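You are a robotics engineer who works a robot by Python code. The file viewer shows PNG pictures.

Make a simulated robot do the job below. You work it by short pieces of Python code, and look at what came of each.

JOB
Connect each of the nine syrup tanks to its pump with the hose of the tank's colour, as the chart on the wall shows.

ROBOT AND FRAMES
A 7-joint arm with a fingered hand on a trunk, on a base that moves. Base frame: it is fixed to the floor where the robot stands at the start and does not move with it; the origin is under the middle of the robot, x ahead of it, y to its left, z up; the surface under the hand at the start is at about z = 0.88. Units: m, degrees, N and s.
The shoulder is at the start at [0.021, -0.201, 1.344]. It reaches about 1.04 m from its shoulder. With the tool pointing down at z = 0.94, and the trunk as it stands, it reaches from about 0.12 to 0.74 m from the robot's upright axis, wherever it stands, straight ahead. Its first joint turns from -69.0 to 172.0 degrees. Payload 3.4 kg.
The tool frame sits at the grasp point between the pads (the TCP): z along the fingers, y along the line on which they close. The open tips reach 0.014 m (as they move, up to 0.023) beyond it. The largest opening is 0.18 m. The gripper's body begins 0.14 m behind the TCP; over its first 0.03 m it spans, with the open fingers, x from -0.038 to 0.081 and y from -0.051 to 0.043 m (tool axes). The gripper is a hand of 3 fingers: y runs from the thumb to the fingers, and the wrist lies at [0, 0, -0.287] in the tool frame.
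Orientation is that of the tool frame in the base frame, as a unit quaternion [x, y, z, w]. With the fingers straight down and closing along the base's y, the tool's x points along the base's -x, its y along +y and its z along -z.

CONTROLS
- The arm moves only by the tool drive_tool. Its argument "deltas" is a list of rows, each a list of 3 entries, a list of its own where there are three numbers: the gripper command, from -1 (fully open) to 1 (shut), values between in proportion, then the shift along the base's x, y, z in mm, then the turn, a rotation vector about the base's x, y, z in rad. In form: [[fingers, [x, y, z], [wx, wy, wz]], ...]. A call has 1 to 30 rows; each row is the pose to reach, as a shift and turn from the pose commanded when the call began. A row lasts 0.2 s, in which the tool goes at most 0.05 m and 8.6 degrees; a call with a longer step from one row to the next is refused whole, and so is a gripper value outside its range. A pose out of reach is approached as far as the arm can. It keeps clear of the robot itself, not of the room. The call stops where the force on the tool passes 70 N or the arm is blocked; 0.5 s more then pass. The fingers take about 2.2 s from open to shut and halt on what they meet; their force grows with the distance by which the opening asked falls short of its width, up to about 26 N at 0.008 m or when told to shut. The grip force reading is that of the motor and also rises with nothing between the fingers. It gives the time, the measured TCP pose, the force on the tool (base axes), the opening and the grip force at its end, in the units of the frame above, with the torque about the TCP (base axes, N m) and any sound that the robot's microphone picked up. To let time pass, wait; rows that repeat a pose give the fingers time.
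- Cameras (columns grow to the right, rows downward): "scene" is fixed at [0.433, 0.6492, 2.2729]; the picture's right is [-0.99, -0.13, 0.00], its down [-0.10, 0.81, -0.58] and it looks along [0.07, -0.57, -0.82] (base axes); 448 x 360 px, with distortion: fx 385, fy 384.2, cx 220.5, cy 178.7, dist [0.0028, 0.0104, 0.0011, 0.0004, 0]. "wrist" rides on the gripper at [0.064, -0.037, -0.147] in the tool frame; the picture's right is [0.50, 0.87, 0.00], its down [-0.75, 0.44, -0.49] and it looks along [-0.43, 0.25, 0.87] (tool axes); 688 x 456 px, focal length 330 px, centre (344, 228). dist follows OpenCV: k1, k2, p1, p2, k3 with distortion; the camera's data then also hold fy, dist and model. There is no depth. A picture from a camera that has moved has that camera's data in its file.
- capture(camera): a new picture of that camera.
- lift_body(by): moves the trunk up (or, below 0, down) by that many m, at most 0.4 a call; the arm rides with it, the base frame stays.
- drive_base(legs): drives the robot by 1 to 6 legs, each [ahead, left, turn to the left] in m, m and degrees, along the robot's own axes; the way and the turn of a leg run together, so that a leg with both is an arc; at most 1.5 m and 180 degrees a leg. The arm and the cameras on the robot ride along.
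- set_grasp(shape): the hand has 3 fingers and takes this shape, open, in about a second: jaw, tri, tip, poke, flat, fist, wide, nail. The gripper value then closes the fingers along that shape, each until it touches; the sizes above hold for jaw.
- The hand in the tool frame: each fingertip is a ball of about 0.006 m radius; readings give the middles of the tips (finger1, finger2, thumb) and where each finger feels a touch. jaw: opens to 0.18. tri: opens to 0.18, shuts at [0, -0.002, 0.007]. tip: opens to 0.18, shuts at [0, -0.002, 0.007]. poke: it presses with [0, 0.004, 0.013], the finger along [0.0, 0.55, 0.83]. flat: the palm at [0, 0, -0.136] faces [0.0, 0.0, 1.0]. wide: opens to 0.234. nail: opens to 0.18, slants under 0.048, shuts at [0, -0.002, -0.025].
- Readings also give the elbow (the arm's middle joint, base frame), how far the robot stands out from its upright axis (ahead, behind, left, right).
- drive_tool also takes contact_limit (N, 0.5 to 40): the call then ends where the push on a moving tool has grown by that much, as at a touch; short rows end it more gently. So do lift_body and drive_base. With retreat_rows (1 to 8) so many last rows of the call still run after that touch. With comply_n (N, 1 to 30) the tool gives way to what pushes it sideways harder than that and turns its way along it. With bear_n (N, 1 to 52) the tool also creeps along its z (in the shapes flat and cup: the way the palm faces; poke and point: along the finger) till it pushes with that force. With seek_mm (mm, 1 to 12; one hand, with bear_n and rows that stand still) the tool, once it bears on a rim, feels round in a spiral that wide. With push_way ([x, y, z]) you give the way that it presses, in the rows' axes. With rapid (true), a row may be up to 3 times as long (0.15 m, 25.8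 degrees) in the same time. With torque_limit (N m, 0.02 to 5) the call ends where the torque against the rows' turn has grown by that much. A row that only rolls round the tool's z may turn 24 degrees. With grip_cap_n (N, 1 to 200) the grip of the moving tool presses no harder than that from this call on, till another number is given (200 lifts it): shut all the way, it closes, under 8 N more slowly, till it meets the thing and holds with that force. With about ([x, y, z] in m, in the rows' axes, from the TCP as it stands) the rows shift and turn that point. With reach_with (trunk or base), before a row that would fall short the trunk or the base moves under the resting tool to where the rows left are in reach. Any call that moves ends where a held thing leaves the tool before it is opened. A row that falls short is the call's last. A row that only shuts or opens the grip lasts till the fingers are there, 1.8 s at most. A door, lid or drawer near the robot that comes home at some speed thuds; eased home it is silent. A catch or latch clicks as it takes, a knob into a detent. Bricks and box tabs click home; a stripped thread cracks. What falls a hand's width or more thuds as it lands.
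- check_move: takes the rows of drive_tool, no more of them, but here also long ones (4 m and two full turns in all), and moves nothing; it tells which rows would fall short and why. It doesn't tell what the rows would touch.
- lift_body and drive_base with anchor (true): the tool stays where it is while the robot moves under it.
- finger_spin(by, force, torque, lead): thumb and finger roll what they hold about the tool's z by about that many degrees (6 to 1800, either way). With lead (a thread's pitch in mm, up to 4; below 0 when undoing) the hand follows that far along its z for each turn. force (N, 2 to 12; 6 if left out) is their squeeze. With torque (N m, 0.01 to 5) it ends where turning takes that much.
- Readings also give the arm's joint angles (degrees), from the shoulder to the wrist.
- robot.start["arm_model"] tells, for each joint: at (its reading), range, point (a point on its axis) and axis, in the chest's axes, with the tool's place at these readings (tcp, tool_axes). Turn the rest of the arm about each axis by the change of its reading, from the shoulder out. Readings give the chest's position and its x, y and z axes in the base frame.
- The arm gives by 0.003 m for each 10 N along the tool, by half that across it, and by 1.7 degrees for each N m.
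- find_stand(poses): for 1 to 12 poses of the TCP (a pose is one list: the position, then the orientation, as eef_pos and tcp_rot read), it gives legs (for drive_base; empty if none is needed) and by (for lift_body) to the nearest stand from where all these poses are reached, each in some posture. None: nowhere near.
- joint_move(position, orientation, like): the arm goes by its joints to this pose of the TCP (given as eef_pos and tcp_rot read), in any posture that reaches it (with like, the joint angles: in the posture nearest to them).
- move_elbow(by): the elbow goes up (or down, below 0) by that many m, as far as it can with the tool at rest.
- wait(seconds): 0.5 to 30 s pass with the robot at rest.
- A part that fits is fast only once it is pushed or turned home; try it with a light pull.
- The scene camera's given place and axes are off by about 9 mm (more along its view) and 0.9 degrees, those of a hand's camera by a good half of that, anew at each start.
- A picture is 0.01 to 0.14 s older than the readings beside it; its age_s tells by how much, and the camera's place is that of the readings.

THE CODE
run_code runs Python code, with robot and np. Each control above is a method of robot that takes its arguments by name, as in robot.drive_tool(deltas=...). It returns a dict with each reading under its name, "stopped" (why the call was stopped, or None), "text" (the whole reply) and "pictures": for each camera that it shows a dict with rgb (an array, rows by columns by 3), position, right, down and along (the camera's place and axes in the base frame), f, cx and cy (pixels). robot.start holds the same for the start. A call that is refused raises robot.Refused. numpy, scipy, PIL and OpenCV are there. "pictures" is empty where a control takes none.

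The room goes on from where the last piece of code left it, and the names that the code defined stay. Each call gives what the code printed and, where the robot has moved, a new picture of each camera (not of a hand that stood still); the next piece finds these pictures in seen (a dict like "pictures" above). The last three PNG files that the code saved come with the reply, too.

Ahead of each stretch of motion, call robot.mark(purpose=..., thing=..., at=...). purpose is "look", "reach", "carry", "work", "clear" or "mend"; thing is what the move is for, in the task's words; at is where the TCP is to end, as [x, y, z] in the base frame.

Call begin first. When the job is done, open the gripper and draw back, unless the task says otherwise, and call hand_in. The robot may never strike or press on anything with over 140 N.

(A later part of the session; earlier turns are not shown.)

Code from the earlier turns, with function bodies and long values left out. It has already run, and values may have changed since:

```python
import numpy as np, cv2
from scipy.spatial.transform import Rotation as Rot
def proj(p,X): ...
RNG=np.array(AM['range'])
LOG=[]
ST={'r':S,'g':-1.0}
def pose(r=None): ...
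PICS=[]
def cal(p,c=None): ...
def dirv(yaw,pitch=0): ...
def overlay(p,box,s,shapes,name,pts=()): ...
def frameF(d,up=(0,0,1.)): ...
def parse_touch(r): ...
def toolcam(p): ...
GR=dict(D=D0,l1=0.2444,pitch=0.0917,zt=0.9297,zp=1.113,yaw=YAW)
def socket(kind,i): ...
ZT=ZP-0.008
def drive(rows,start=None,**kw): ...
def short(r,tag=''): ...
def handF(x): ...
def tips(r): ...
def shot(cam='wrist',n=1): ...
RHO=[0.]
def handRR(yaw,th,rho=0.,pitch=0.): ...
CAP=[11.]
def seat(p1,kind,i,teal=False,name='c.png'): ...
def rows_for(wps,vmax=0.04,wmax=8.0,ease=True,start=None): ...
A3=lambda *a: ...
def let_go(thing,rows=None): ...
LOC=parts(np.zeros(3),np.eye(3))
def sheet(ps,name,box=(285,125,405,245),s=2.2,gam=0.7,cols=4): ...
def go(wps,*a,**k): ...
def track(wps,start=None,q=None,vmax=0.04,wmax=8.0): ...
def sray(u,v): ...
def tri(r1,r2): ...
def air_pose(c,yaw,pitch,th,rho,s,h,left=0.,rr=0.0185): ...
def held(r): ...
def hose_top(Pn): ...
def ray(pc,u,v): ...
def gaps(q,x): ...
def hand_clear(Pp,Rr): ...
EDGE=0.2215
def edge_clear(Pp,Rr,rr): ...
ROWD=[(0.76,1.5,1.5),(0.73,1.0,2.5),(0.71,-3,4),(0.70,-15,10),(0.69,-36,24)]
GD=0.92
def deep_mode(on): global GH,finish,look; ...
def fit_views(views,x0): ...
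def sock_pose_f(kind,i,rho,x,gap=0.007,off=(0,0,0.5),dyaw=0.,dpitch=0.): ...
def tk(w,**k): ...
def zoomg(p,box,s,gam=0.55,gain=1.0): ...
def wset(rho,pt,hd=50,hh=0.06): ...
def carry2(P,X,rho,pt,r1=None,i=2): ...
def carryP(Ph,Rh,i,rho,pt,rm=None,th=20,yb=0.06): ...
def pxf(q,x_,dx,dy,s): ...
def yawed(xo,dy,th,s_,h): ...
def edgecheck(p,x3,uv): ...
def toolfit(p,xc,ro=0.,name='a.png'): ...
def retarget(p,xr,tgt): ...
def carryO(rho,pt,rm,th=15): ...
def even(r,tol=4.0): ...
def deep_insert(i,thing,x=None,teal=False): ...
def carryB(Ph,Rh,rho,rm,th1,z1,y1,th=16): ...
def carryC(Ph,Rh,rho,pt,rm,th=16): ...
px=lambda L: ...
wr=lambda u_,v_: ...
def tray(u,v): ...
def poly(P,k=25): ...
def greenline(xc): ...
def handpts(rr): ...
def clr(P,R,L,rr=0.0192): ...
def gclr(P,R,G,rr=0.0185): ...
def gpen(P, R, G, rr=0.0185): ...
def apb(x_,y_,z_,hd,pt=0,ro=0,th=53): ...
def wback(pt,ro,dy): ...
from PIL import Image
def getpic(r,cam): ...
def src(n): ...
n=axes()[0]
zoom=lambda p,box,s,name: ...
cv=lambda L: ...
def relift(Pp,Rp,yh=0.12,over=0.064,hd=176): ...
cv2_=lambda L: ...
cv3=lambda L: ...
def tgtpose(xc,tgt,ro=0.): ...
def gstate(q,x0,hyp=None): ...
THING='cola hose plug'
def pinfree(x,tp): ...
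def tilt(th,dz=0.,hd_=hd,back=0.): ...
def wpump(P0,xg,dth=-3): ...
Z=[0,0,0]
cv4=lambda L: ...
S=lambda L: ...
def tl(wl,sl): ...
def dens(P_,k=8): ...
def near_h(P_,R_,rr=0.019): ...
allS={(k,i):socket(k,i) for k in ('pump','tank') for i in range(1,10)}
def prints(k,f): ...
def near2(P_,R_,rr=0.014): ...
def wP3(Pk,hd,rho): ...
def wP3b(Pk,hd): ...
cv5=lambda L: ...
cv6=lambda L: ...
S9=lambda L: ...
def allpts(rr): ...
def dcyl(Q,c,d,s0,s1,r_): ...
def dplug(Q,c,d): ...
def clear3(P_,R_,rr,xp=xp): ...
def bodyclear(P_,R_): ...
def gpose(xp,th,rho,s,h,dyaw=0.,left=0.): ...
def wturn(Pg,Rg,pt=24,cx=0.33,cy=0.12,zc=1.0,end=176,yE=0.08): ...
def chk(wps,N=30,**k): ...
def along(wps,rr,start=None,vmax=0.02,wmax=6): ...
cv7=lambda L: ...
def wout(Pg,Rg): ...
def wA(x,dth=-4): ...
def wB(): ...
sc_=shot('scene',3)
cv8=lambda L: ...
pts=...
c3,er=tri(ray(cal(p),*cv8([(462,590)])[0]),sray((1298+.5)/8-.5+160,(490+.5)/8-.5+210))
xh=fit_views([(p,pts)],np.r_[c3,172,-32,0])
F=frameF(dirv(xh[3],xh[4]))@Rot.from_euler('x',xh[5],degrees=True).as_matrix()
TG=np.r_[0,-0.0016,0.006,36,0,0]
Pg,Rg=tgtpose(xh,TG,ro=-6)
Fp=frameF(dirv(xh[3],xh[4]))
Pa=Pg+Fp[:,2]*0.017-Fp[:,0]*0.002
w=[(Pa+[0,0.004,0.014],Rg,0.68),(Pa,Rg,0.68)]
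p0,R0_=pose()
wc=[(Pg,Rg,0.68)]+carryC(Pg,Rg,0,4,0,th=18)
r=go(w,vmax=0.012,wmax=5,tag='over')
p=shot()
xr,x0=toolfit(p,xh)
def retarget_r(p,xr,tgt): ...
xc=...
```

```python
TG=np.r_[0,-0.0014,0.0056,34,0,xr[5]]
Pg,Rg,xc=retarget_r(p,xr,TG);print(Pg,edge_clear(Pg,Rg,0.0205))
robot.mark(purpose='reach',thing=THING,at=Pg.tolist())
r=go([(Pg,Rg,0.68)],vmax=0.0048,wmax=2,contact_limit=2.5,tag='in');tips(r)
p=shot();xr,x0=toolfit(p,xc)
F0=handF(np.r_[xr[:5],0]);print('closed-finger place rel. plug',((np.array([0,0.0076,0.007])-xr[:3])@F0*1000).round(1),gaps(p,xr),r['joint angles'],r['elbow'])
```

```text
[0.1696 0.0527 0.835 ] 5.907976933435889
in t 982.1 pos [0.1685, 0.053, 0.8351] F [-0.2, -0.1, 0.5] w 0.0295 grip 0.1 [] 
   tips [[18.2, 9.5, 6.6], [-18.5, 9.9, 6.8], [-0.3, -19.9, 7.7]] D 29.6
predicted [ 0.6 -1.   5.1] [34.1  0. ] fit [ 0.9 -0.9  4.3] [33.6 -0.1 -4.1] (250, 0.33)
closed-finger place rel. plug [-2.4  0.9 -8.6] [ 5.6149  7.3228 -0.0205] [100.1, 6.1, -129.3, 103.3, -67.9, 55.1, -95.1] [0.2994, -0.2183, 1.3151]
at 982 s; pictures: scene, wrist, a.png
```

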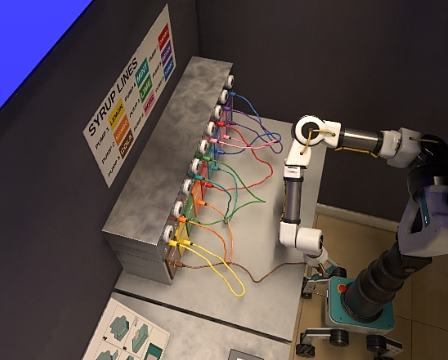

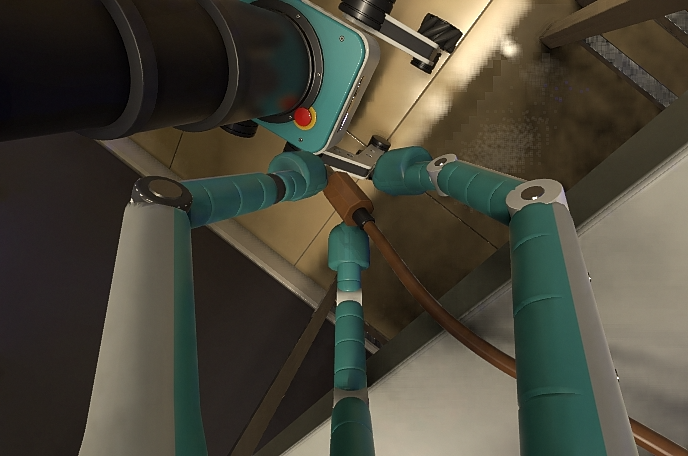

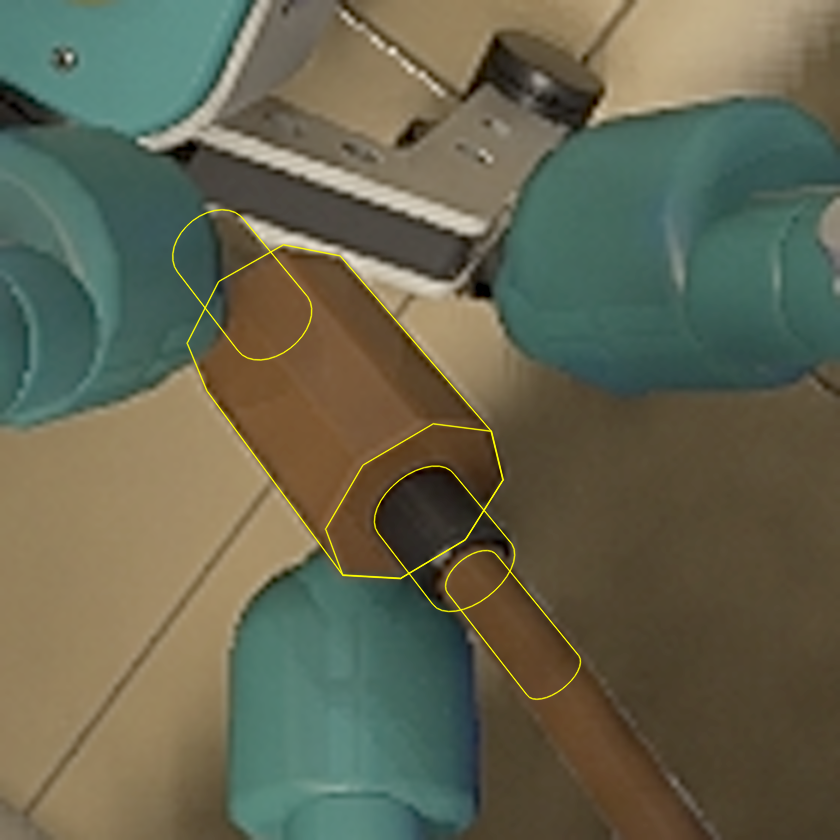

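```python
def carryD(Ph,Rh,x=np.r_[0.002,0.0007,0.0085,17,-2,0],pt=5):
    P1,R1=sock_pose_f('pump',3,0,x,gap=0.007,off=(-0.7,-1.8,2.8));y0=Ph[1]
    return [(Ph+[-0.004,0,0.04],handRR(180,66,0),GD),(Ph+[0.008,-0.002,0.105],handRR(170,50,0),GD),(A3(0.22,y0-0.01,1.02),handRR(148,37,0,pt*0.5),GD),(A3(0.30,0.025,1.09),handRR(113,33,0,pt),GD),(A3(0.41,0.015,1.135),handRR(68,29,0,pt),GD),(A3(P1[0]-0.11,-0.008,1.145),handRR(24,22,0,pt*0.5),GD),(P1-n*0.04+[0,0,0.007],handRR(358,x[3]+1,0),GD),(P1-n*0.016+[0,0,0.002],R1,GD),(P1,R1,GD)]
Ph,Rh=pose()
for pt in (0,5,10):
    w=carryD(Ph,Rh,pt=pt);Q=tk(w,vmax=0.042,wmax=8.3);print('   q5',Q[::3,4].round(),'q6',Q[::3,5].round(),'q7',Q[::3,6].round(),chk(w))
w=carryD(Ph,Rh)
for g_,d_,rv in rows_for(w,0.042,8.3)[::2]:
    P_=Ph+np.array(d_)/1000;R_=Rot.from_rotvec(rv).as_matrix()@Rh
    print(P_.round(3),'edge %.0f'%edge_clear(P_,R_,0.014),{k:v for k,v in near2(P_,R_).items() if v[0]<70},hand_clear(P_,R_) if P_[0]>0.6 else '')
```

```text
err 0.000 n 28 dq [ 7.  6.  9.  7. 12. 12.  8.] margin 0 q6 -75..73 elbow z min 1.29 end [ 0.27 -0.28  1.42] [ 117.   15. -140.  111.   22.  -73.  -45.]
   q5 [-68. -51. -36. -29. -26. -30. -34. -11.   8.  22.] q6 [ 55.  67.  73.  65.  51.  29.   0. -35. -64. -73.] q7 [ -95. -112. -110. -101.  -88.  -71.  -52.  -56.  -48.  -45.] every row is in reach
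err 0.000 n 28 dq [ 6.  6.  7.  8.  7. 12.  8.] margin 7 q6 -78..74 elbow z min 1.28 end [ 0.27 -0.3   1.38] [ 111.   19. -133.  110.   19.  -76.  -52.]
   q5 [-68. -51. -35. -26. -23. -25. -27. -12.   7.  19.] q6 [ 55.  67.  73.  67.  52.  29.  -2. -37. -67. -76.] q7 [ -95. -112. -111. -104.  -94.  -81.  -65.  -61.  -55.  -52.] every row is in reach
err 0.000 n 28 dq [ 3.  6.  4.  8.  7. 12.  8.] margin 14 q6 -84..75 elbow z min 1.27 end [ 0.28 -0.34  1.3 ] [  98.   25. -118.  109.   13.  -81.  -66.]
   q5 [-68. -51. -35. -25. -19. -18. -19. -10.   4.  13.] q6 [ 55.  67.  74.  69.  53.  29.  -2. -39. -71. -81.] q7 [ -95. -112. -112. -107.  -99.  -90.  -80.  -76.  -70.  -66.] every row is in reach
[0.166 0.053 0.855] edge 17 {} 
[0.17  0.052 0.917] edge 45 {} 
[0.188 0.049 0.97 ] edge 76 {} 
[0.218 0.043 1.017] edge 115 {} 
[0.252 0.035 1.055] edge 152 {} 
[0.291 0.026 1.085] edge 182 {} 
[0.33  0.022 1.106] edge 204 {} 
[0.369 0.019 1.124] edge 222 {} 
[0.411 0.015 1.135] edge 233 {} 
[0.455 0.008 1.141] edge 238 {} 
[ 0.501 -0.002  1.144] edge 242 {} 
[ 0.546 -0.011  1.144] edge 242 {} 
[ 0.588 -0.018  1.135] edge 232 {'orangeU': (63, 'f2'), 'teal': (62, 'f1')} 
[ 0.642 -0.026  1.124] edge 222 {'orangeU': (35, 'f2'), 'teal': (41, 'f1')} [63, 40, 18, 124, 93]
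at 982 s; pictures: scene, wrist
```

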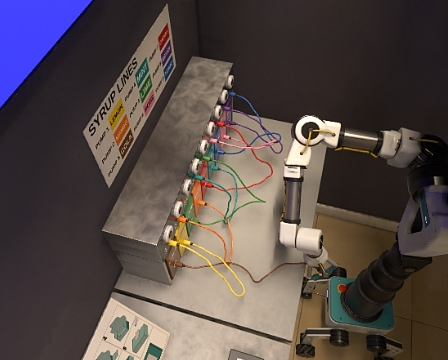

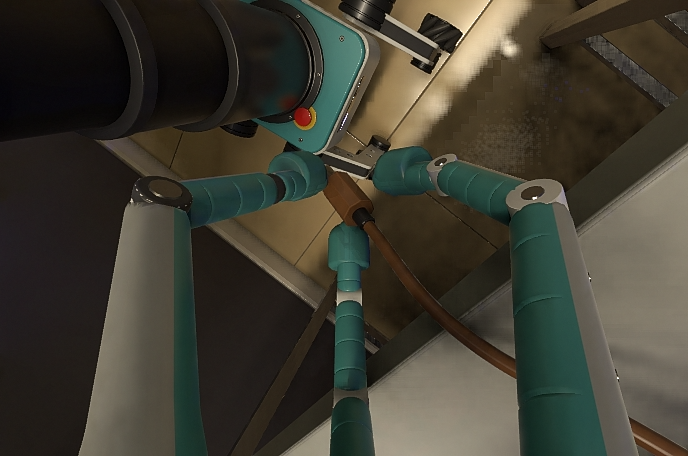

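```python
deep_mode(True);BIAS=np.array([-0.1,0.8]);RHO[0]=0;CAP[0]=16
dv=(pose()[1]@np.array([0.4,-0.2,-1.4])).tolist()
r=drive([[0.68,dv,Z],[0.77,dv,Z],[0.85,dv,Z],[GD,dv,Z],[GD,dv,Z]],grip_cap_n=16);short(r,'close');tips(r)
q=shot();ps=[q];state='not held';ok=False
if held(r):
    xg,free,hf=gstate(q,np.r_[0.002,0.0007,0.007,26,-1,0],hyp=[(dt,0,ro) for dt in (-4,4) for ro in (0,22)])
    xr=q['xraw'];hr=((q['tips'][:2]-xr[:3])@handF(np.r_[xr[:5],0])*1000).mean(0);print('raw',(xr[:3]*1000).round(1),xr[3:].round(1),hr.round(1))
    good=all(b is not None for b in parse_touch(r)) and even(r,3.5) and -5.8<hr[0]<0.3 and xr[3]<=31.5 and hr[2]<=-2.8
    if good:
        w=carryD(*pose(),x=np.r_[0.002,0.0007,xr[2]+0.0015,17,-2,0],pt=7)
        robot.mark(purpose='carry',thing=THING,at=(w[-1][0]+n*0.021).tolist())
        r=go(w,vmax=0.042,wmax=8.3,hold=1,tag='to pump');tips(r);print(r['joint angles']);state='at pump'
        if not r['stopped']:
            x=None
            for tr in range(3):
                ok,res,ps2=deep_insert(3,THING,x);ps+=ps2;state='inserted %s'%ok
                if ok or res is None or not held(ST['r']) or res[2][0]>2.5: break
                x=res[1];r=drive([[GD,(-n*d_).tolist(),Z] for d_ in (2,4)]);short(r,'back')
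    else:
        r=drive([[0.77,Z,Z],[0.68,Z,Z]]);short(r,'open');state='reopened'
print(state)
sheet(ps[-8:],'a.png',cols=min(4,len(ps)),s=2.5,box=(290,130,430,270))
```

```text
close t 983.5 pos [0.1695, 0.0518, 0.8361] F [-0.1, -0.8, 0.2] w 0.0212 grip 16.0 ['mean force: [0.57, -0.04, -0.09]', 'touch: [[0.0086, 0.0056, 0.0047], [-0.0055, 0.0056, 0.0047], [0.0012, -0.0091, 0.0067]]'] 
   tips [[11.5, 7.2, 5.9], [-10.3, 5.0, 5.2], [0.4, -13.0, 4.5]] D 19.1
t 983.5 x [2.3 0.9 7.7] [26.5 -1.5 -8.1] (181, 0.33) pin free 10.0 fingers [-4.3  1.6 -3.7] touch [[-4.6, -6.4, -2.9], [-5.0, 7.6, -2.9], [3.5, 1.2, 9.3]]
raw [3.1 0.3 5.4] [26.5 -1.5 -8.1] [-2.5  2.4 -5.2]
to pump t 989.8 pos [0.6446, -0.0255, 1.1238] F [-0.2, 1.0, -0.7] w 0.0209 grip 16.3 ['touch: [[0.0089, 0.0055, 0.0048], [-0.0048, 0.0054, 0.0046], [0.0002, -0.0084, 0.0067]]'] 
   tips [[12.1, 8.4, 6.1], [-8.1, 6.1, 4.9], [-0.4, -10.3, 4.8]] D 17.6
[99.8, 24.0, -119.9, 108.9, 13.6, -81.1, -63.9]
look t 989.8 x [3.1 1.4 7.4] [17.4 -0.7 30.1] err [-6.3  0.5  2. ] [1.4 0.3] sock [-0.7 -1.4 -0.5] (26, 79) (164, 0.44) touch [[-3.6, -5.9, -3.2], [-4.0, 7.8, -3.0], [2.2, 2.9, 9.5]]
shift t 991.7 pos [0.6484, -0.0253, 1.1229] F [0.6, 0.7, -0.4] w 0.0216 grip 16.1 ['touch: [[0.0093, 0.0066, 0.0048], [-0.0055, 0.0059, 0.0051], [0.0008, -0.008, 0.0058]]'] 
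look t 991.7 x [2.6 1.  8.3] [ 15.4  -3.8 -16.6] err [-2.4 -0.9 -0.5] [-1.5 -1.7] sock [-0.2 -1.   0.3] (24, 82) (168, 0.51) touch [[-4.4, -7.0, -4.5], [-4.9, 7.8, -3.9], [-0.2, 1.8, 9.3]]
slide t 993.9 pos [0.6549, -0.0266, 1.1244] F [-2.1, 0.8, -0.7] w 0.0204 grip 15.8 ['touch: [[0.008, 0.0064, 0.0046], [-0.0049, 0.0047, 0.0054], [0.0004, -0.0082, 0.0067]]'] 
   tips [[11.5, 7.5, 5.2], [-9.3, 6.1, 4.5], [0.0, -11.4, 5.2]] D 18.2
   travel depth 4.3
look t 993.9 x [2.5 1.  7.8] [ 11.7  -4.  -11.4] err [ 4.5  0.3 -0.3] [-1.8 -5.3] sock [ 0.1 -2.6  0.3] (17, 78) (163, 0.49) touch [[-3.8, -5.8, -4.6], [-3.6, 7.1, -3.1], [0.7, 2.1, 9.3]]
level t 995.3 pos [0.6591, -0.0278, 1.1224] F [-3.4, 0.7, -0.1] w 0.0212 grip 15.6 ['touch: [[0.0077, 0.0058, 0.0054], [-0.0047, 0.0048, 0.0039], [-0.0002, -0.0087, 0.006]]'] 
   tips [[11.5, 7.5, 5.2], [-9.1, 7.1, 5.1], [0.0, -11.4, 5.2]] D 18.7
look t 995.3 x [2.2 0.7 7.4] [ 13.8  -2.9 -12.5] err [8.3 0.5 0.5] [-1. -1.] sock [ 0.1 -2.4 -0.2] (15, 77) (154, 0.52) touch [[-2.8, -5.6, -4.5], [-4.7, 6.7, -3.2], [0.8, 2.5, 9.5]]
press t 997.1 pos [0.6693, -0.0271, 1.1225] F [-19.7, 1.5, 0.1] w 0.0235 grip 26.1 ['touch: [[0.0091, 0.0092, 0.004], [-0.0054, 0.0058, 0.0039], [0.0008, -0.0058, 0.0027]]', 'heard: snap'] 
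   tips [[11.1, 9.9, 6.0], [-8.1, 6.5, 5.1], [0.3, -9.1, 3.1]] D 17.3
pull t 998.0 pos [0.6664, -0.0283, 1.1223] F [4.0, 3.5, 2.3] w 0.0236 grip 26.2 ['touch: [[0.0073, 0.0063, 0.0045], [-0.0066, 0.0041, 0.0052], [0.0003, -0.0078, 0.0043]]'] 
look t 998.0 x [1.6 1.6 7.9] [17.8 -1.4 -2.5] err [16.2  1.4  0.7] [0.6 3.1] sock [ 0.9 -1.9  0. ] (10, 81) (123, 0.49) touch [[-4.5, -5.8, -3.4], [-3.5, 8.1, -1.6], [-0.5, 1.3, 10.0]]
   pull 3.5 N, depth 16.2
inserted True
at 998 s; pictures: scene, wrist, a.png
```

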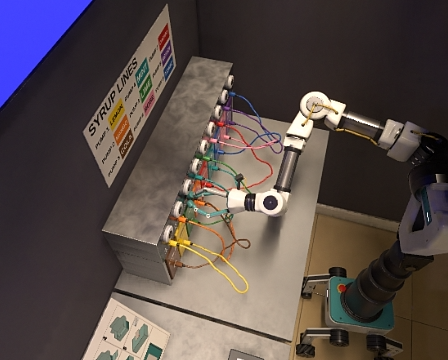

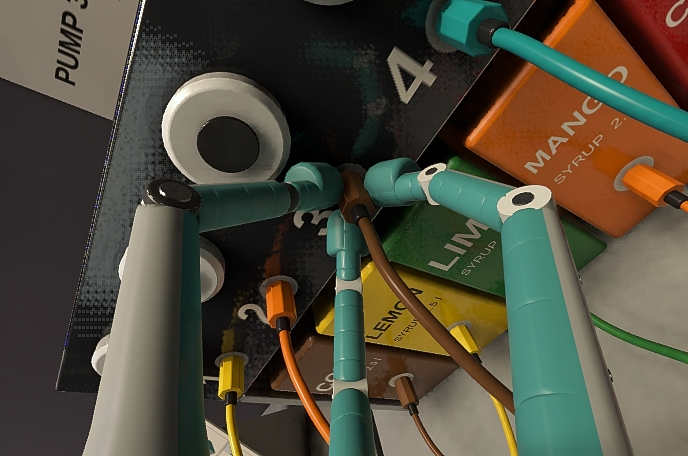

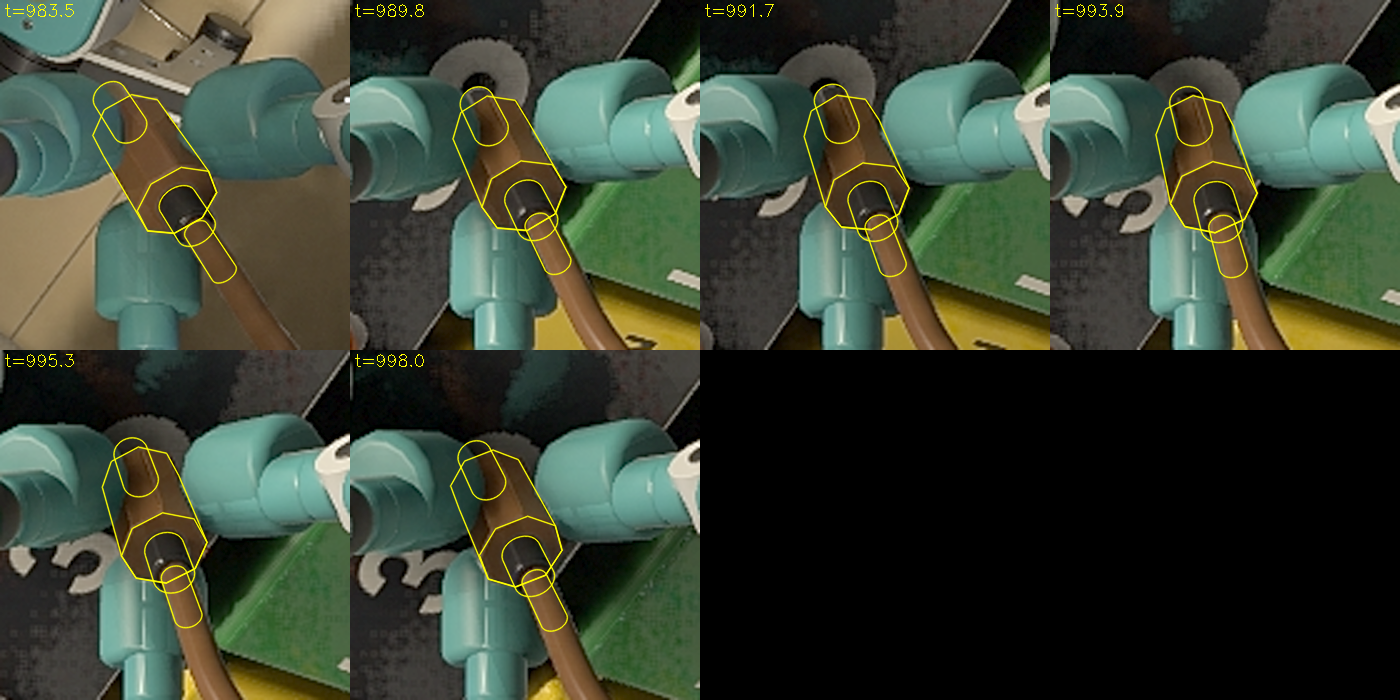

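```python
p1=let_go(THING,ROWD);seat(p1,'pump',3)
```

```text
let go t 999.7 pos [0.628, -0.0242, 1.1424] F [-0.4, -0.7, 0.0] w 0.0291 grip 0.0 []
at 1000 s; pictures: scene, wrist, c.png
```

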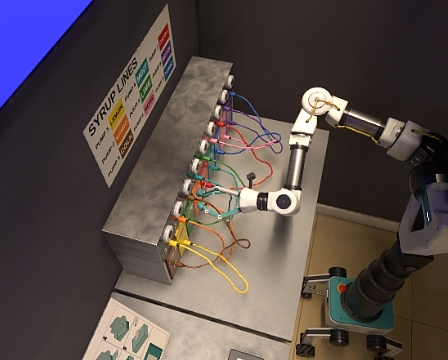

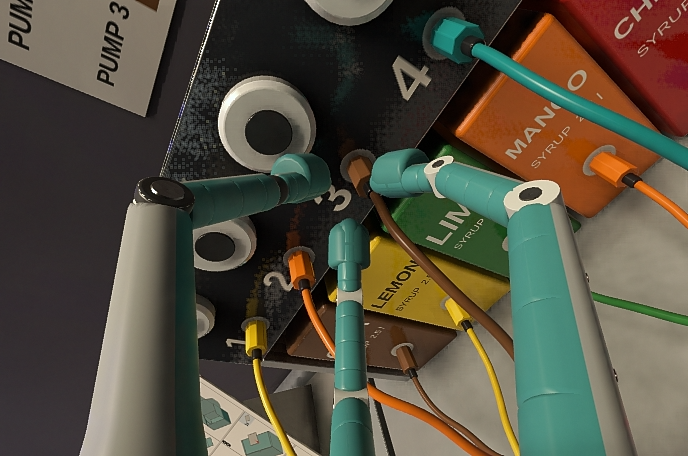

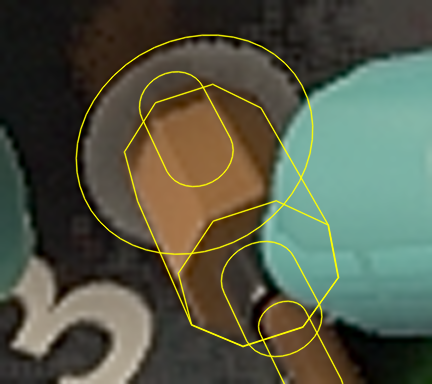

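```python
pc0=toolcam(p1);keys=list(allS);SP=np.array([allS[k]-n*0.012 for k in keys])
tipsO=np.array([[0.083,0.048,0.007],[-0.083,0.048,0.007],[0,-0.096,0.007]]);camT=np.array(pc0['position'])
seg=[]
for t in tipsO:
    e=np.r_[t[:2],0]/np.linalg.norm(t[:2]);k1=e*0.103+[0,0,-0.036];k2=e*0.088+[0,0,-0.082];b=e*0.03+[0,0,-0.14]
    for a_,b_ in ((t,k1),(k1,k2),(k2,b)): seg+=[a_+(b_-a_)*f_ for f_ in np.linspace(0,1,8)]
seg=np.array(seg)-camT;sd_=np.linalg.norm(seg,axis=1)
def vis(P_,R_):
    T_=(SP-P_)@R_;uv=proj(pc0,T_);D=T_-camT;dist=np.linalg.norm(D,axis=1);D=D/dist[:,None]
    ang=np.arccos(np.clip(D@(seg/sd_[:,None]).T,-1,1))-np.arcsin(np.minimum(0.014/sd_,1))[None]
    inn=(uv[:,0]>18)&(uv[:,0]<670)&(uv[:,1]>18)&(uv[:,1]<438)&(D@np.array(pc0['along'])>0)
    return inn&(ang.min(1)>0.03),dist
best=[]
for x_ in (0.36,0.42,0.46):
  for y_ in np.arange(-0.35,0.01,0.05):
    for z_ in (1.17,1.22):
      for hd_ in (315,325,335,345,355):
        for th_ in (10,18,26,34):
          for ro_ in (-45,-30,-15,0,15,30):
            P_=A3(x_,y_,z_);R_=handRR(hd_,th_,ro_);v_,d_=vis(P_,R_)
            best.append((v_.sum()-0.5*np.linalg.norm(P_-pose()[0])-0.004*np.degrees(Rot.from_matrix(R_@pose()[1].T).magnitude())-2*d_.max(),v_.sum(),x_,round(y_,2),z_,hd_,th_,ro_,d_.max().round(2)))
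best.sort(reverse=True)
for b_ in best[:8]: print(b_)
_,_,x_,y_,z_,hd_,th_,ro_,_=best[0];PE=A3(x_,y_,z_);RE=handRR(hd_,th_,ro_);p0,R0_=pose()
wE=[(p0-n*0.07+[0,0,0.035],R0_,0.55),(PE,RE,-1.0)];print(chk(wE));tk(wE)
for g_,d_,rv in rows_for(wE,0.035,7):
    P_=p0+np.array(d_)/1000;R_=Rot.from_rotvec(rv).as_matrix()@R0_;rr=0.006+0.045*(1-g_);Q=P_+handpts(rr)[:,:3]@R_.T
    print(P_.round(3),round(g_,2),'lowest %.3f'%Q[:,2].min(),'from face %.3f'%(GR['D']-Q@n).min(),'over hoses %.3f'%(Q[:,2]-0.01-hose_top(Q)).min())
```

```text
(np.float64(15.007715879485108), np.int64(17), 0.36, np.float64(-0.0), 1.22, 315, 10, 30, np.float64(0.83))
(np.float64(14.236729461580584), np.int64(16), 0.36, np.float64(-0.25), 1.22, 355, 10, 30, np.float64(0.73))
(np.float64(14.184214620340287), np.int64(16), 0.36, np.float64(-0.3), 1.22, 335, 18, -15, np.float64(0.76))
(np.float64(14.16091515999615), np.int64(16), 0.36, np.float64(-0.3), 1.22, 325, 26, -15, np.float64(0.75))
(np.float64(14.155481325473946), np.int64(16), 0.36, np.float64(-0.05), 1.22, 315, 10, 0, np.float64(0.77))
(np.float64(14.134196892018828), np.int64(16), 0.36, np.float64(-0.05), 1.22, 325, 10, 30, np.float64(0.78))
(np.float64(14.121714341474675), np.int64(16), 0.36, np.float64(-0.35), 1.22, 345, 26, 0, np.float64(0.8))
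(np.float64(14.112830203711393), np.int64(16), 0.36, np.float64(-0.35), 1.22, 355, 26, 0, np.float64(0.81))
every row is in reach
err 0.000 n 10 dq [14. 10.  7.  6. 22. 12. 13.] margin 0 q6 -115..-85 elbow z min 1.32 end [ 0.18 -0.04  1.53] [ 136.  -20. -119.  119.  100. -115.  -43.]
[ 0.614 -0.022  1.15 ] 0.66 lowest 1.134 from face 0.058 over hoses -0.009
[ 0.587 -0.018  1.166] 0.61 lowest 1.149 from face 0.086 over hoses 0.008
[ 0.557 -0.015  1.178] 0.54 lowest 1.159 from face 0.114 over hoses 0.024
[ 0.53  -0.012  1.186] 0.34 lowest 1.160 from face 0.139 over hoses 0.035
[ 0.503 -0.01   1.195] 0.13 lowest 1.158 from face 0.163 over hoses 0.049
[ 0.476 -0.007  1.202] -0.08 lowest 1.154 from face 0.186 over hoses 0.063
[ 0.45  -0.005  1.209] -0.28 lowest 1.148 from face 0.209 over hoses 0.079
[ 0.424 -0.003  1.214] -0.49 lowest 1.139 from face 0.230 over hoses 0.095
[ 0.398 -0.001  1.218] -0.69 lowest 1.129 from face 0.250 over hoses 0.111
[ 0.373 -0.     1.22 ] -0.9 lowest 1.116 from face 0.270 over hoses 0.126
[ 0.36 -0.    1.22] -1.0 lowest 1.108 from face 0.279 over hoses 0.134
at 1000 s; pictures: scene, wrist
```

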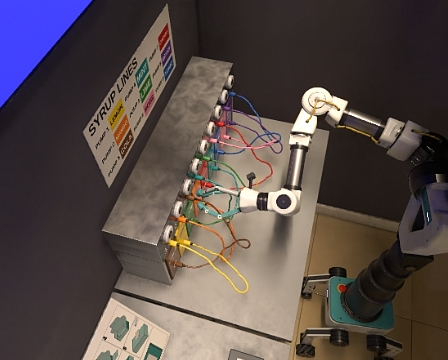

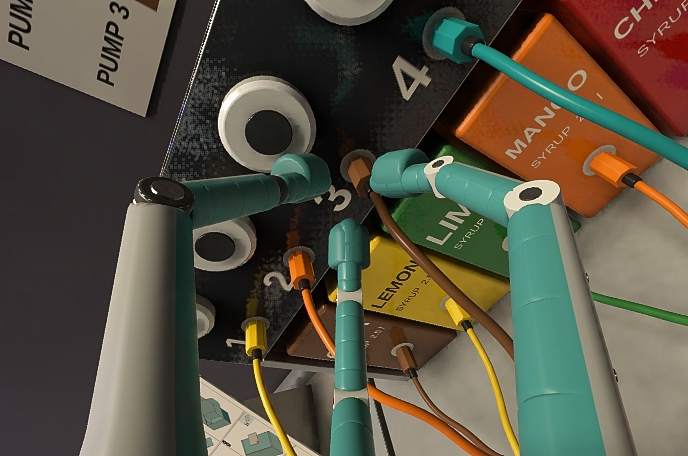

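```python
wt=np.array([1.0 if k[1]>=5 else 0.25 for k in keys]);best=[];p0,R0_=pose()
for x_ in (0.45,0.48):
  for y_ in np.arange(-0.45,-0.14,0.05):
    for z_ in (1.2,1.24):
      for hd_ in (315,325,335,345):
        for th_ in (20,28,36):
          for ro_ in (-30,-15,0,15):
            P_=A3(x_,y_,z_);R_=handRR(hd_,th_,ro_);v_,d_=vis(P_,R_)
            best.append(((v_*wt).sum()-1.5*np.linalg.norm(P_-p0)-0.004*np.degrees(Rot.from_matrix(R_@R0_.T).magnitude())-2*(d_*wt).max(),int(v_.sum()),float((v_*(wt==1)).sum()),x_,round(float(y_),2),z_,hd_,th_,ro_))
best.sort(reverse=True)
for b_ in best[:6]:
    _,_,_,x_,y_,z_,hd_,th_,ro_=b_;print(b_[1:],end=' ');tk([(p0-n*0.07+[0,0,0.04],R0_,0.55),(A3(x_,y_,z_),handRR(hd_,th_,ro_),-1.0)])
```

```text
(13, 10.0, 0.48, -0.45, 1.2, 335, 36, -15) err 0.000 n 16 dq [2. 7. 3. 6. 4. 6. 5.] margin 0 q6 -100..-67 elbow z min 1.29 end [-0.05 -0.58  1.29] [ 110.   90. -105.  135.   43.  -67.  -93.]
(13, 10.0, 0.45, -0.45, 1.2, 335, 28, -15) err 0.000 n 16 dq [32. 11. 35.  6. 13.  6. 26.] margin 0 q6 -112..-85 elbow z min 0.97 end [ 0.1  -0.36  0.98] [  27.   23.   12.  139.   11. -105. -149.]
(13, 10.0, 0.45, -0.45, 1.2, 335, 36, -15) err 0.017 n 16 dq [29.  9. 33.  6. 11.  6. 25.] margin 0 q6 -115..-85 elbow z min 1.01 end [ 0.09 -0.42  1.02] [  29.   34.   10.  136.   25. -111. -139.]
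(12, 10.0, 0.48, -0.35, 1.24, 325, 28, 0) err 0.000 n 14 dq [2. 5. 4. 6. 8. 7. 3.] margin 3 q6 -112..-85 elbow z min 1.32 end [ 0.11 -0.53  1.34] [ 110.   64. -105.  139.   38. -104.  -77.]
(12, 10.0, 0.45, -0.3, 1.2, 315, 20, 0) err 0.000 n 13 dq [ 7.  5.  5.  6.  9. 11.  8.] margin 0 q6 -115..-85 elbow z min 1.32 end [ 0.18 -0.44  1.43] [ 124.   42. -133.  142.   45. -114.  -42.]
(12, 10.0, 0.45, -0.4, 1.2, 345, 28, 15) err 0.019 n 15 dq [33.  7. 34.  6. 14.  8. 26.] margin 0 q6 -115..-85 elbow z min 1.02 end [ 0.07 -0.44  1.03] [  26.   39.   -8.  142.    8. -106. -154.]
at 1000 s; pictures: none, as the robot has not moved
```

```python
best=[]
for x_ in (0.47,0.50):
  for y_ in (-0.2,-0.25,-0.3,-0.35,-0.4):
    for z_ in (1.22,1.26):
      for hd_ in (305,315,325,335):
        for th_ in (30,38,46):
          for ro_ in (-30,-15,0):
            P_=A3(x_,y_,z_);R_=handRR(hd_,th_,ro_);v_,d_=vis(P_,R_)
            best.append(((v_*wt).sum()-1.5*np.linalg.norm(P_-p0)-0.004*np.degrees(Rot.from_matrix(R_@R0_.T).magnitude())-2*(d_*wt).max(),int(v_.sum()),float((v_*(wt==1)).sum()),x_,y_,z_,hd_,th_,ro_))
best.sort(reverse=True);cands=[]
for b_ in best[:25]:
    _,_,_,x_,y_,z_,hd_,th_,ro_=b_;wE=[(p0-n*0.07+[0,-0.005,0.045],R0_,0.55),(A3(x_,y_,z_),handRR(hd_,th_,ro_),-1.0)]
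    Q,e_,dq=track(wE);mg=np.minimum(Q-RNG[:,0],RNG[:,1]-Q).min()
    if mg>=7 and e_<1e-3: cands.append(wE);print(b_[1:],round(mg),dq.round(),Q[-1].round())
wE=cands[0];print(chk(wE))
for g_,d_,rv in rows_for(wE,0.035,7)[::2]:
    P_=p0+np.array(d_)/1000;R_=Rot.from_rotvec(rv).as_matrix()@R0_;rr=0.006+0.045*(1-g_);Q=P_+handpts(rr)[:,:3]@R_.T
    print(P_.round(3),round(g_,2),'lowest %.3f'%Q[:,2].min(),'from face %.3f'%(GR['D']-Q@n).min(),'over hoses %.3f'%(Q[:,2]-0.01-hose_top(Q)).min())
```

```text
(11, 10.0, 0.5, -0.4, 1.26, 325, 46, 0) 11 [ 2.  5.  6.  6. 12.  5.  4.] [115.  66. -95. 123.  63. -98. -93.]
every row is in reach
[ 0.614 -0.022  1.151] 0.67 lowest 1.135 from face 0.059 over hoses -0.008
[ 0.559 -0.02   1.188] 0.55 lowest 1.169 from face 0.113 over hoses 0.033
[ 0.529 -0.057  1.221] 0.09 lowest 1.195 from face 0.125 over hoses 0.067
[ 0.515 -0.119  1.238] -0.22 lowest 1.207 from face 0.121 over hoses 0.082
[ 0.507 -0.185  1.249] -0.45 lowest 1.214 from face 0.111 over hoses 0.088
[ 0.503 -0.251  1.255] -0.64 lowest 1.218 from face 0.099 over hoses 0.089
[ 0.501 -0.317  1.259] -0.81 lowest 1.220 from face 0.086 over hoses 0.087
[ 0.5   -0.383  1.26 ] -0.96 lowest 1.222 from face 0.072 over hoses 0.083
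at 1000 s; pictures: scene, wrist
```

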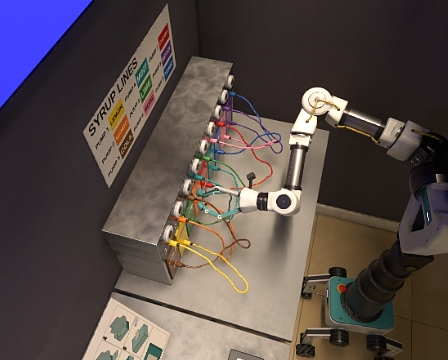

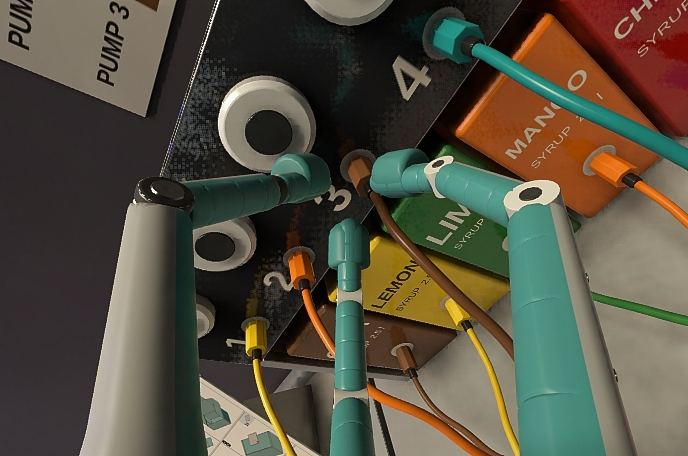

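```python
PE=A3(0.46,-0.38,1.26);RE=handRR(322,48,0)
wE=[(p0-n*0.07+[0,-0.005,0.045],R0_,0.55),(PE,RE,-1.0)];Q=tk(wE);v_,d_=vis(PE,RE);print([k for k,b_ in zip(keys,v_) if b_]);t_=chk(wE);print(t_)
if 'every row' in t_ and np.minimum(Q-RNG[:,0],RNG[:,1]-Q).min()>4:
    robot.mark(purpose='clear',thing=THING,at=PE.tolist())
    r=go(wE,vmax=0.035,wmax=7,tag='back',grip_cap_n=200)
    pF=shot(n=3);Image.fromarray(zoomg(pF,(0,0,688,456),2,0.8)).save('a.png')
    sc_=shot('scene',4);Image.fromarray(zoomg(sc_,(70,0,330,320),4,0.85)).save('b.png')
```

```text
err 0.000 n 15 dq [ 2.  5.  6.  6. 12.  6.  4.] margin 6 q6 -109..-85 elbow z min 1.32 end [ 0.09 -0.54  1.36] [ 114.   65.  -91.  129.   67. -105.  -87.]
[('pump', 4), ('pump', 5), ('pump', 6), ('pump', 7), ('pump', 8), ('pump', 9), ('tank', 5), ('tank', 6), ('tank', 7), ('tank', 8), ('tank', 9)]
every row is in reach
back t 1004.0 pos [0.4597, -0.3798, 1.2599] F [-0.4, -0.3, -0.4] w 0.1799 grip 0.0 []
at 1004 s; pictures: scene, wrist, a.png, b.png
```

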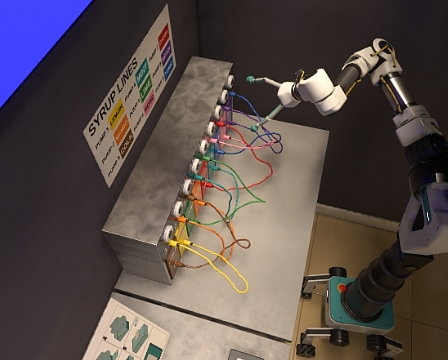

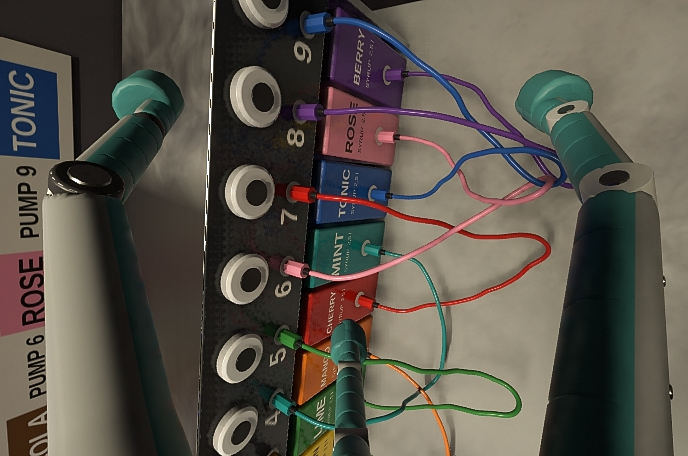

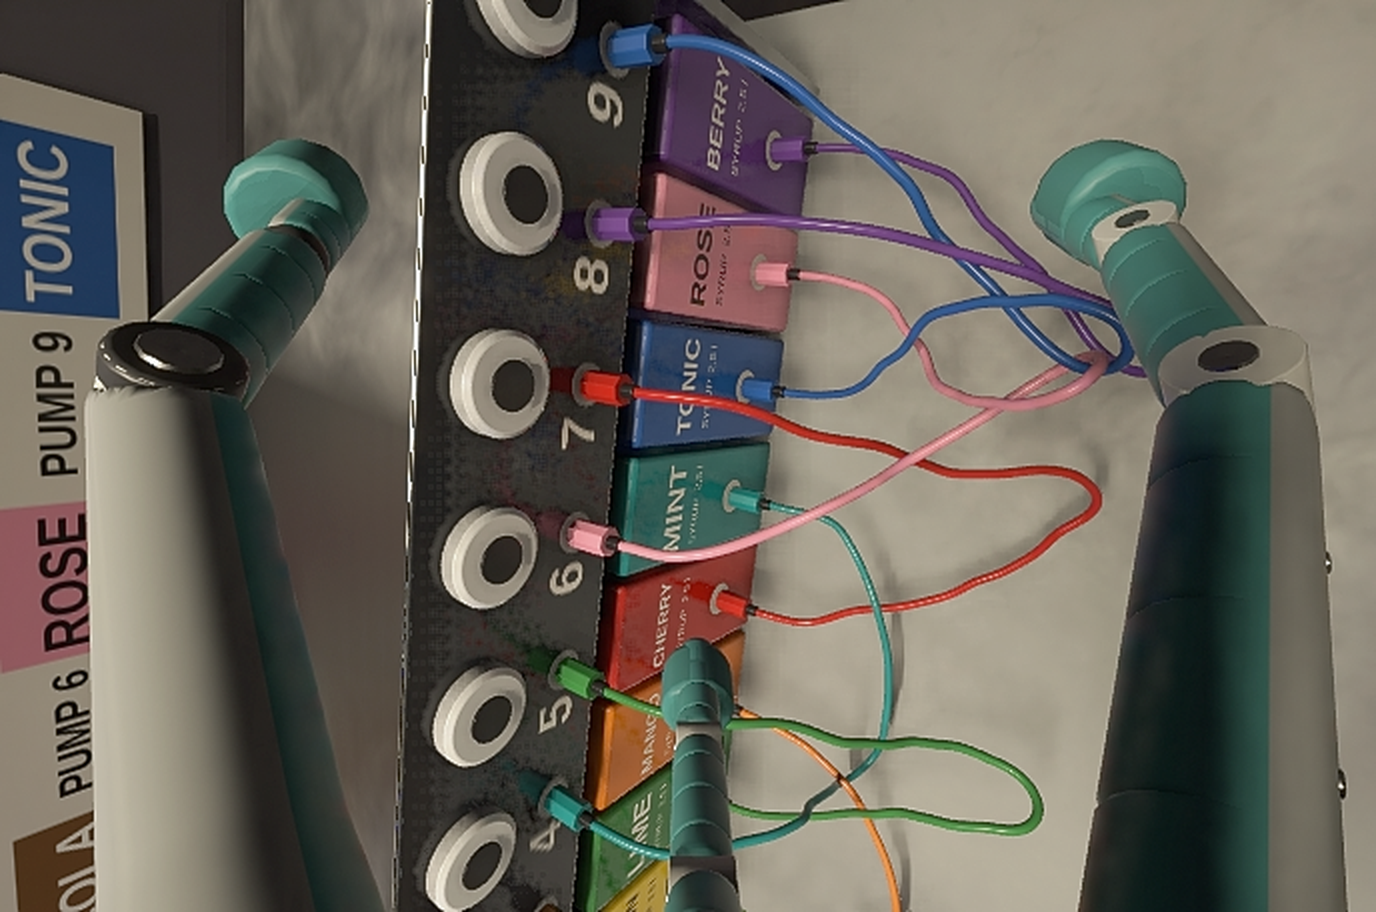

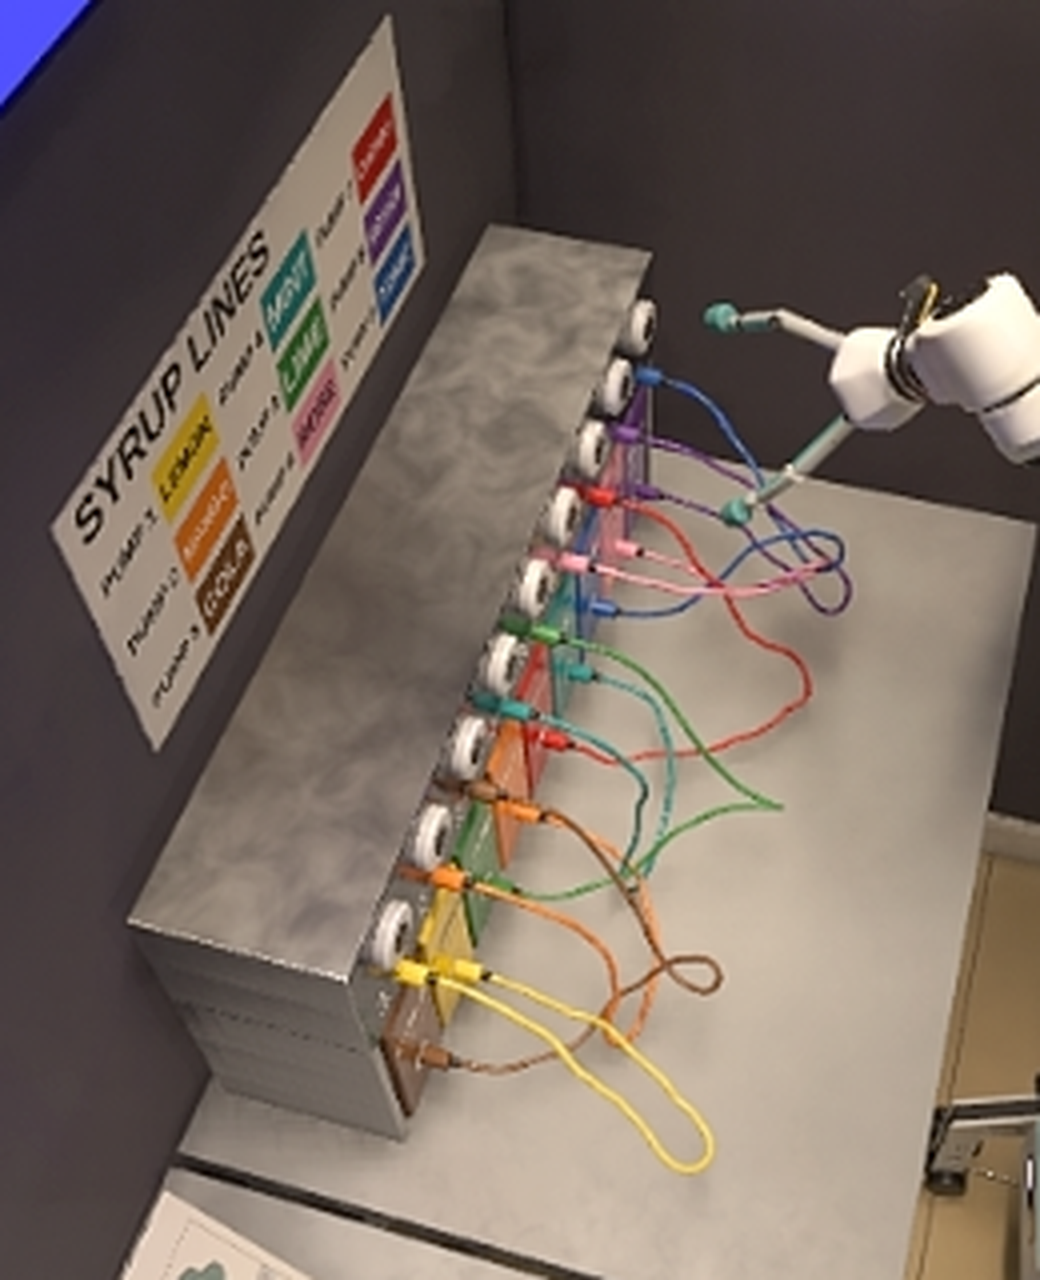

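```python
pT3=[q for q in PICS if q['cam']=='wrist' and abs(q['r']['time']-970.4)<0.05][0]
tiles=[]
for kind in ('pump','tank'):
    for i in range(1,10):
        q=pF if (i>=5 or (kind=='pump' and i==4)) else pT3 if (kind,i)==('tank',3) else p1
        sk=socket(kind,i);pc=cal(q);c_=proj(pc,sk-n*0.012)[0];dist=(sk-pc['position'])@pc['along'];h_=int(round(0.03*330/dist))
        im=cv2.getRectSubPix(q['rgb'],(2*h_,2*h_),tuple(map(float,c_)));s_=260/(2*h_)
        im=(255*(cv2.resize(im,(260,260),interpolation=cv2.INTER_CUBIC)/255.)**0.7).astype(np.uint8)
        for X_ in (sk,sk-n*0.026,sk-n*0.035):
            uv=(proj(pc,X_)[0]-c_)*s_+129.5;cv2.drawMarker(im,tuple(np.round(uv).astype(int)),(255,255,255),cv2.MARKER_CROSS,7,1)
        cv2.putText(im,'%s %d'%(kind,i),(4,18),0,0.6,(255,255,0),2);tiles.append(im)
tiles=tiles[:9]+[np.zeros_like(tiles[0])]+tiles[9:]+[np.zeros_like(tiles[0])]
Image.fromarray(np.vstack([np.hstack(tiles[k:k+5]) for k in range(0,20,5)])).save('a.png')
print([ (r['time'],np.round(r['eef_pos'],2).tolist()) for r in LOG if 'snap' in r['text']])
print([ (r['time'],[l_ for l_ in r['text'].split('\n') if l_.startswith('heard')]) for r in LOG if 'heard' in r['text'] and 'snap' not in r['text']])
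print('max force',max((np.linalg.norm(r['ft_force']),r['time']) for r in LOG))
```

```text
[(40.9, [0.64, -0.21, 0.95]), (151.5, [0.59, -0.57, 0.95]), (191.1, [0.62, -0.38, 0.95]), (213.5, [0.61, -0.47, 0.95]), (254.9, [0.6, -0.56, 1.12]), (282.2, [0.63, -0.38, 1.12]), (325.7, [0.67, -0.02, 0.95]), (358.9, [0.63, -0.29, 0.94]), (447.8, [0.63, -0.31, 1.13]), (488.9, [0.65, -0.12, 0.95]), (513.1, [0.65, -0.13, 1.13]), (622.3, [0.64, -0.2, 1.12]), (662.1, [0.69, 0.15, 0.95]), (748.3, [0.61, -0.47, 1.13]), (791.7, [0.68, 0.06, 0.95]), (835.0, [0.69, 0.15, 1.12]), (867.5, [0.68, 0.06, 1.12]), (997.1, [0.67, -0.03, 1.12])]
[(59.3, ['heard: thud']), (73.7, ['heard: thud']), (393.0, ['heard: thud'])]
max force (np.float64(19.911303322484947), 748.3)
at 1004 s; pictures: a.png
```

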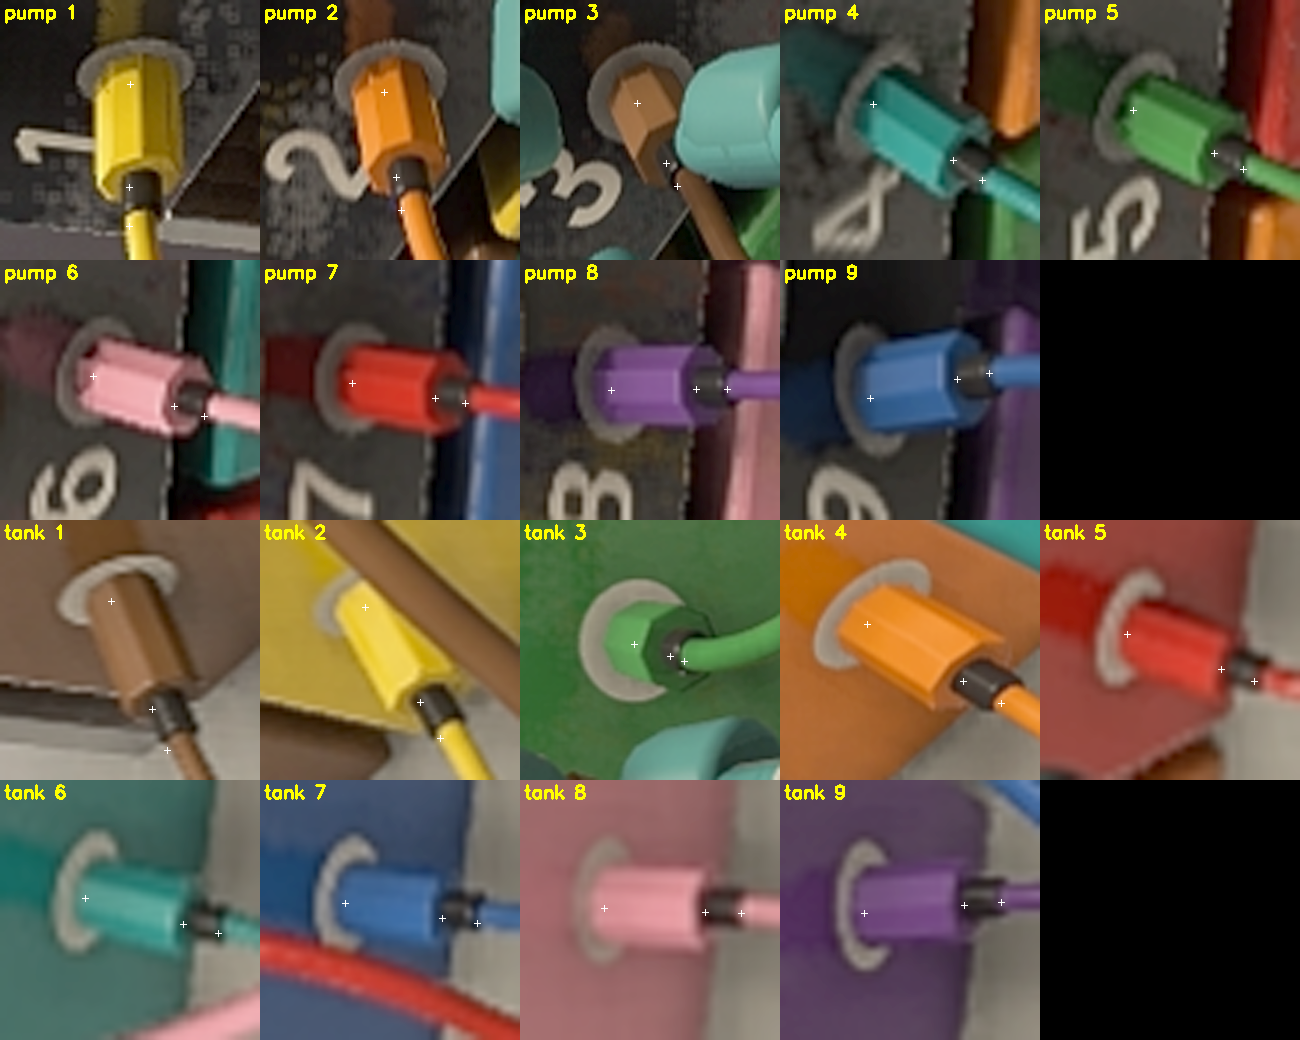

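Request:
hand_in()

```text
Handed in.
```

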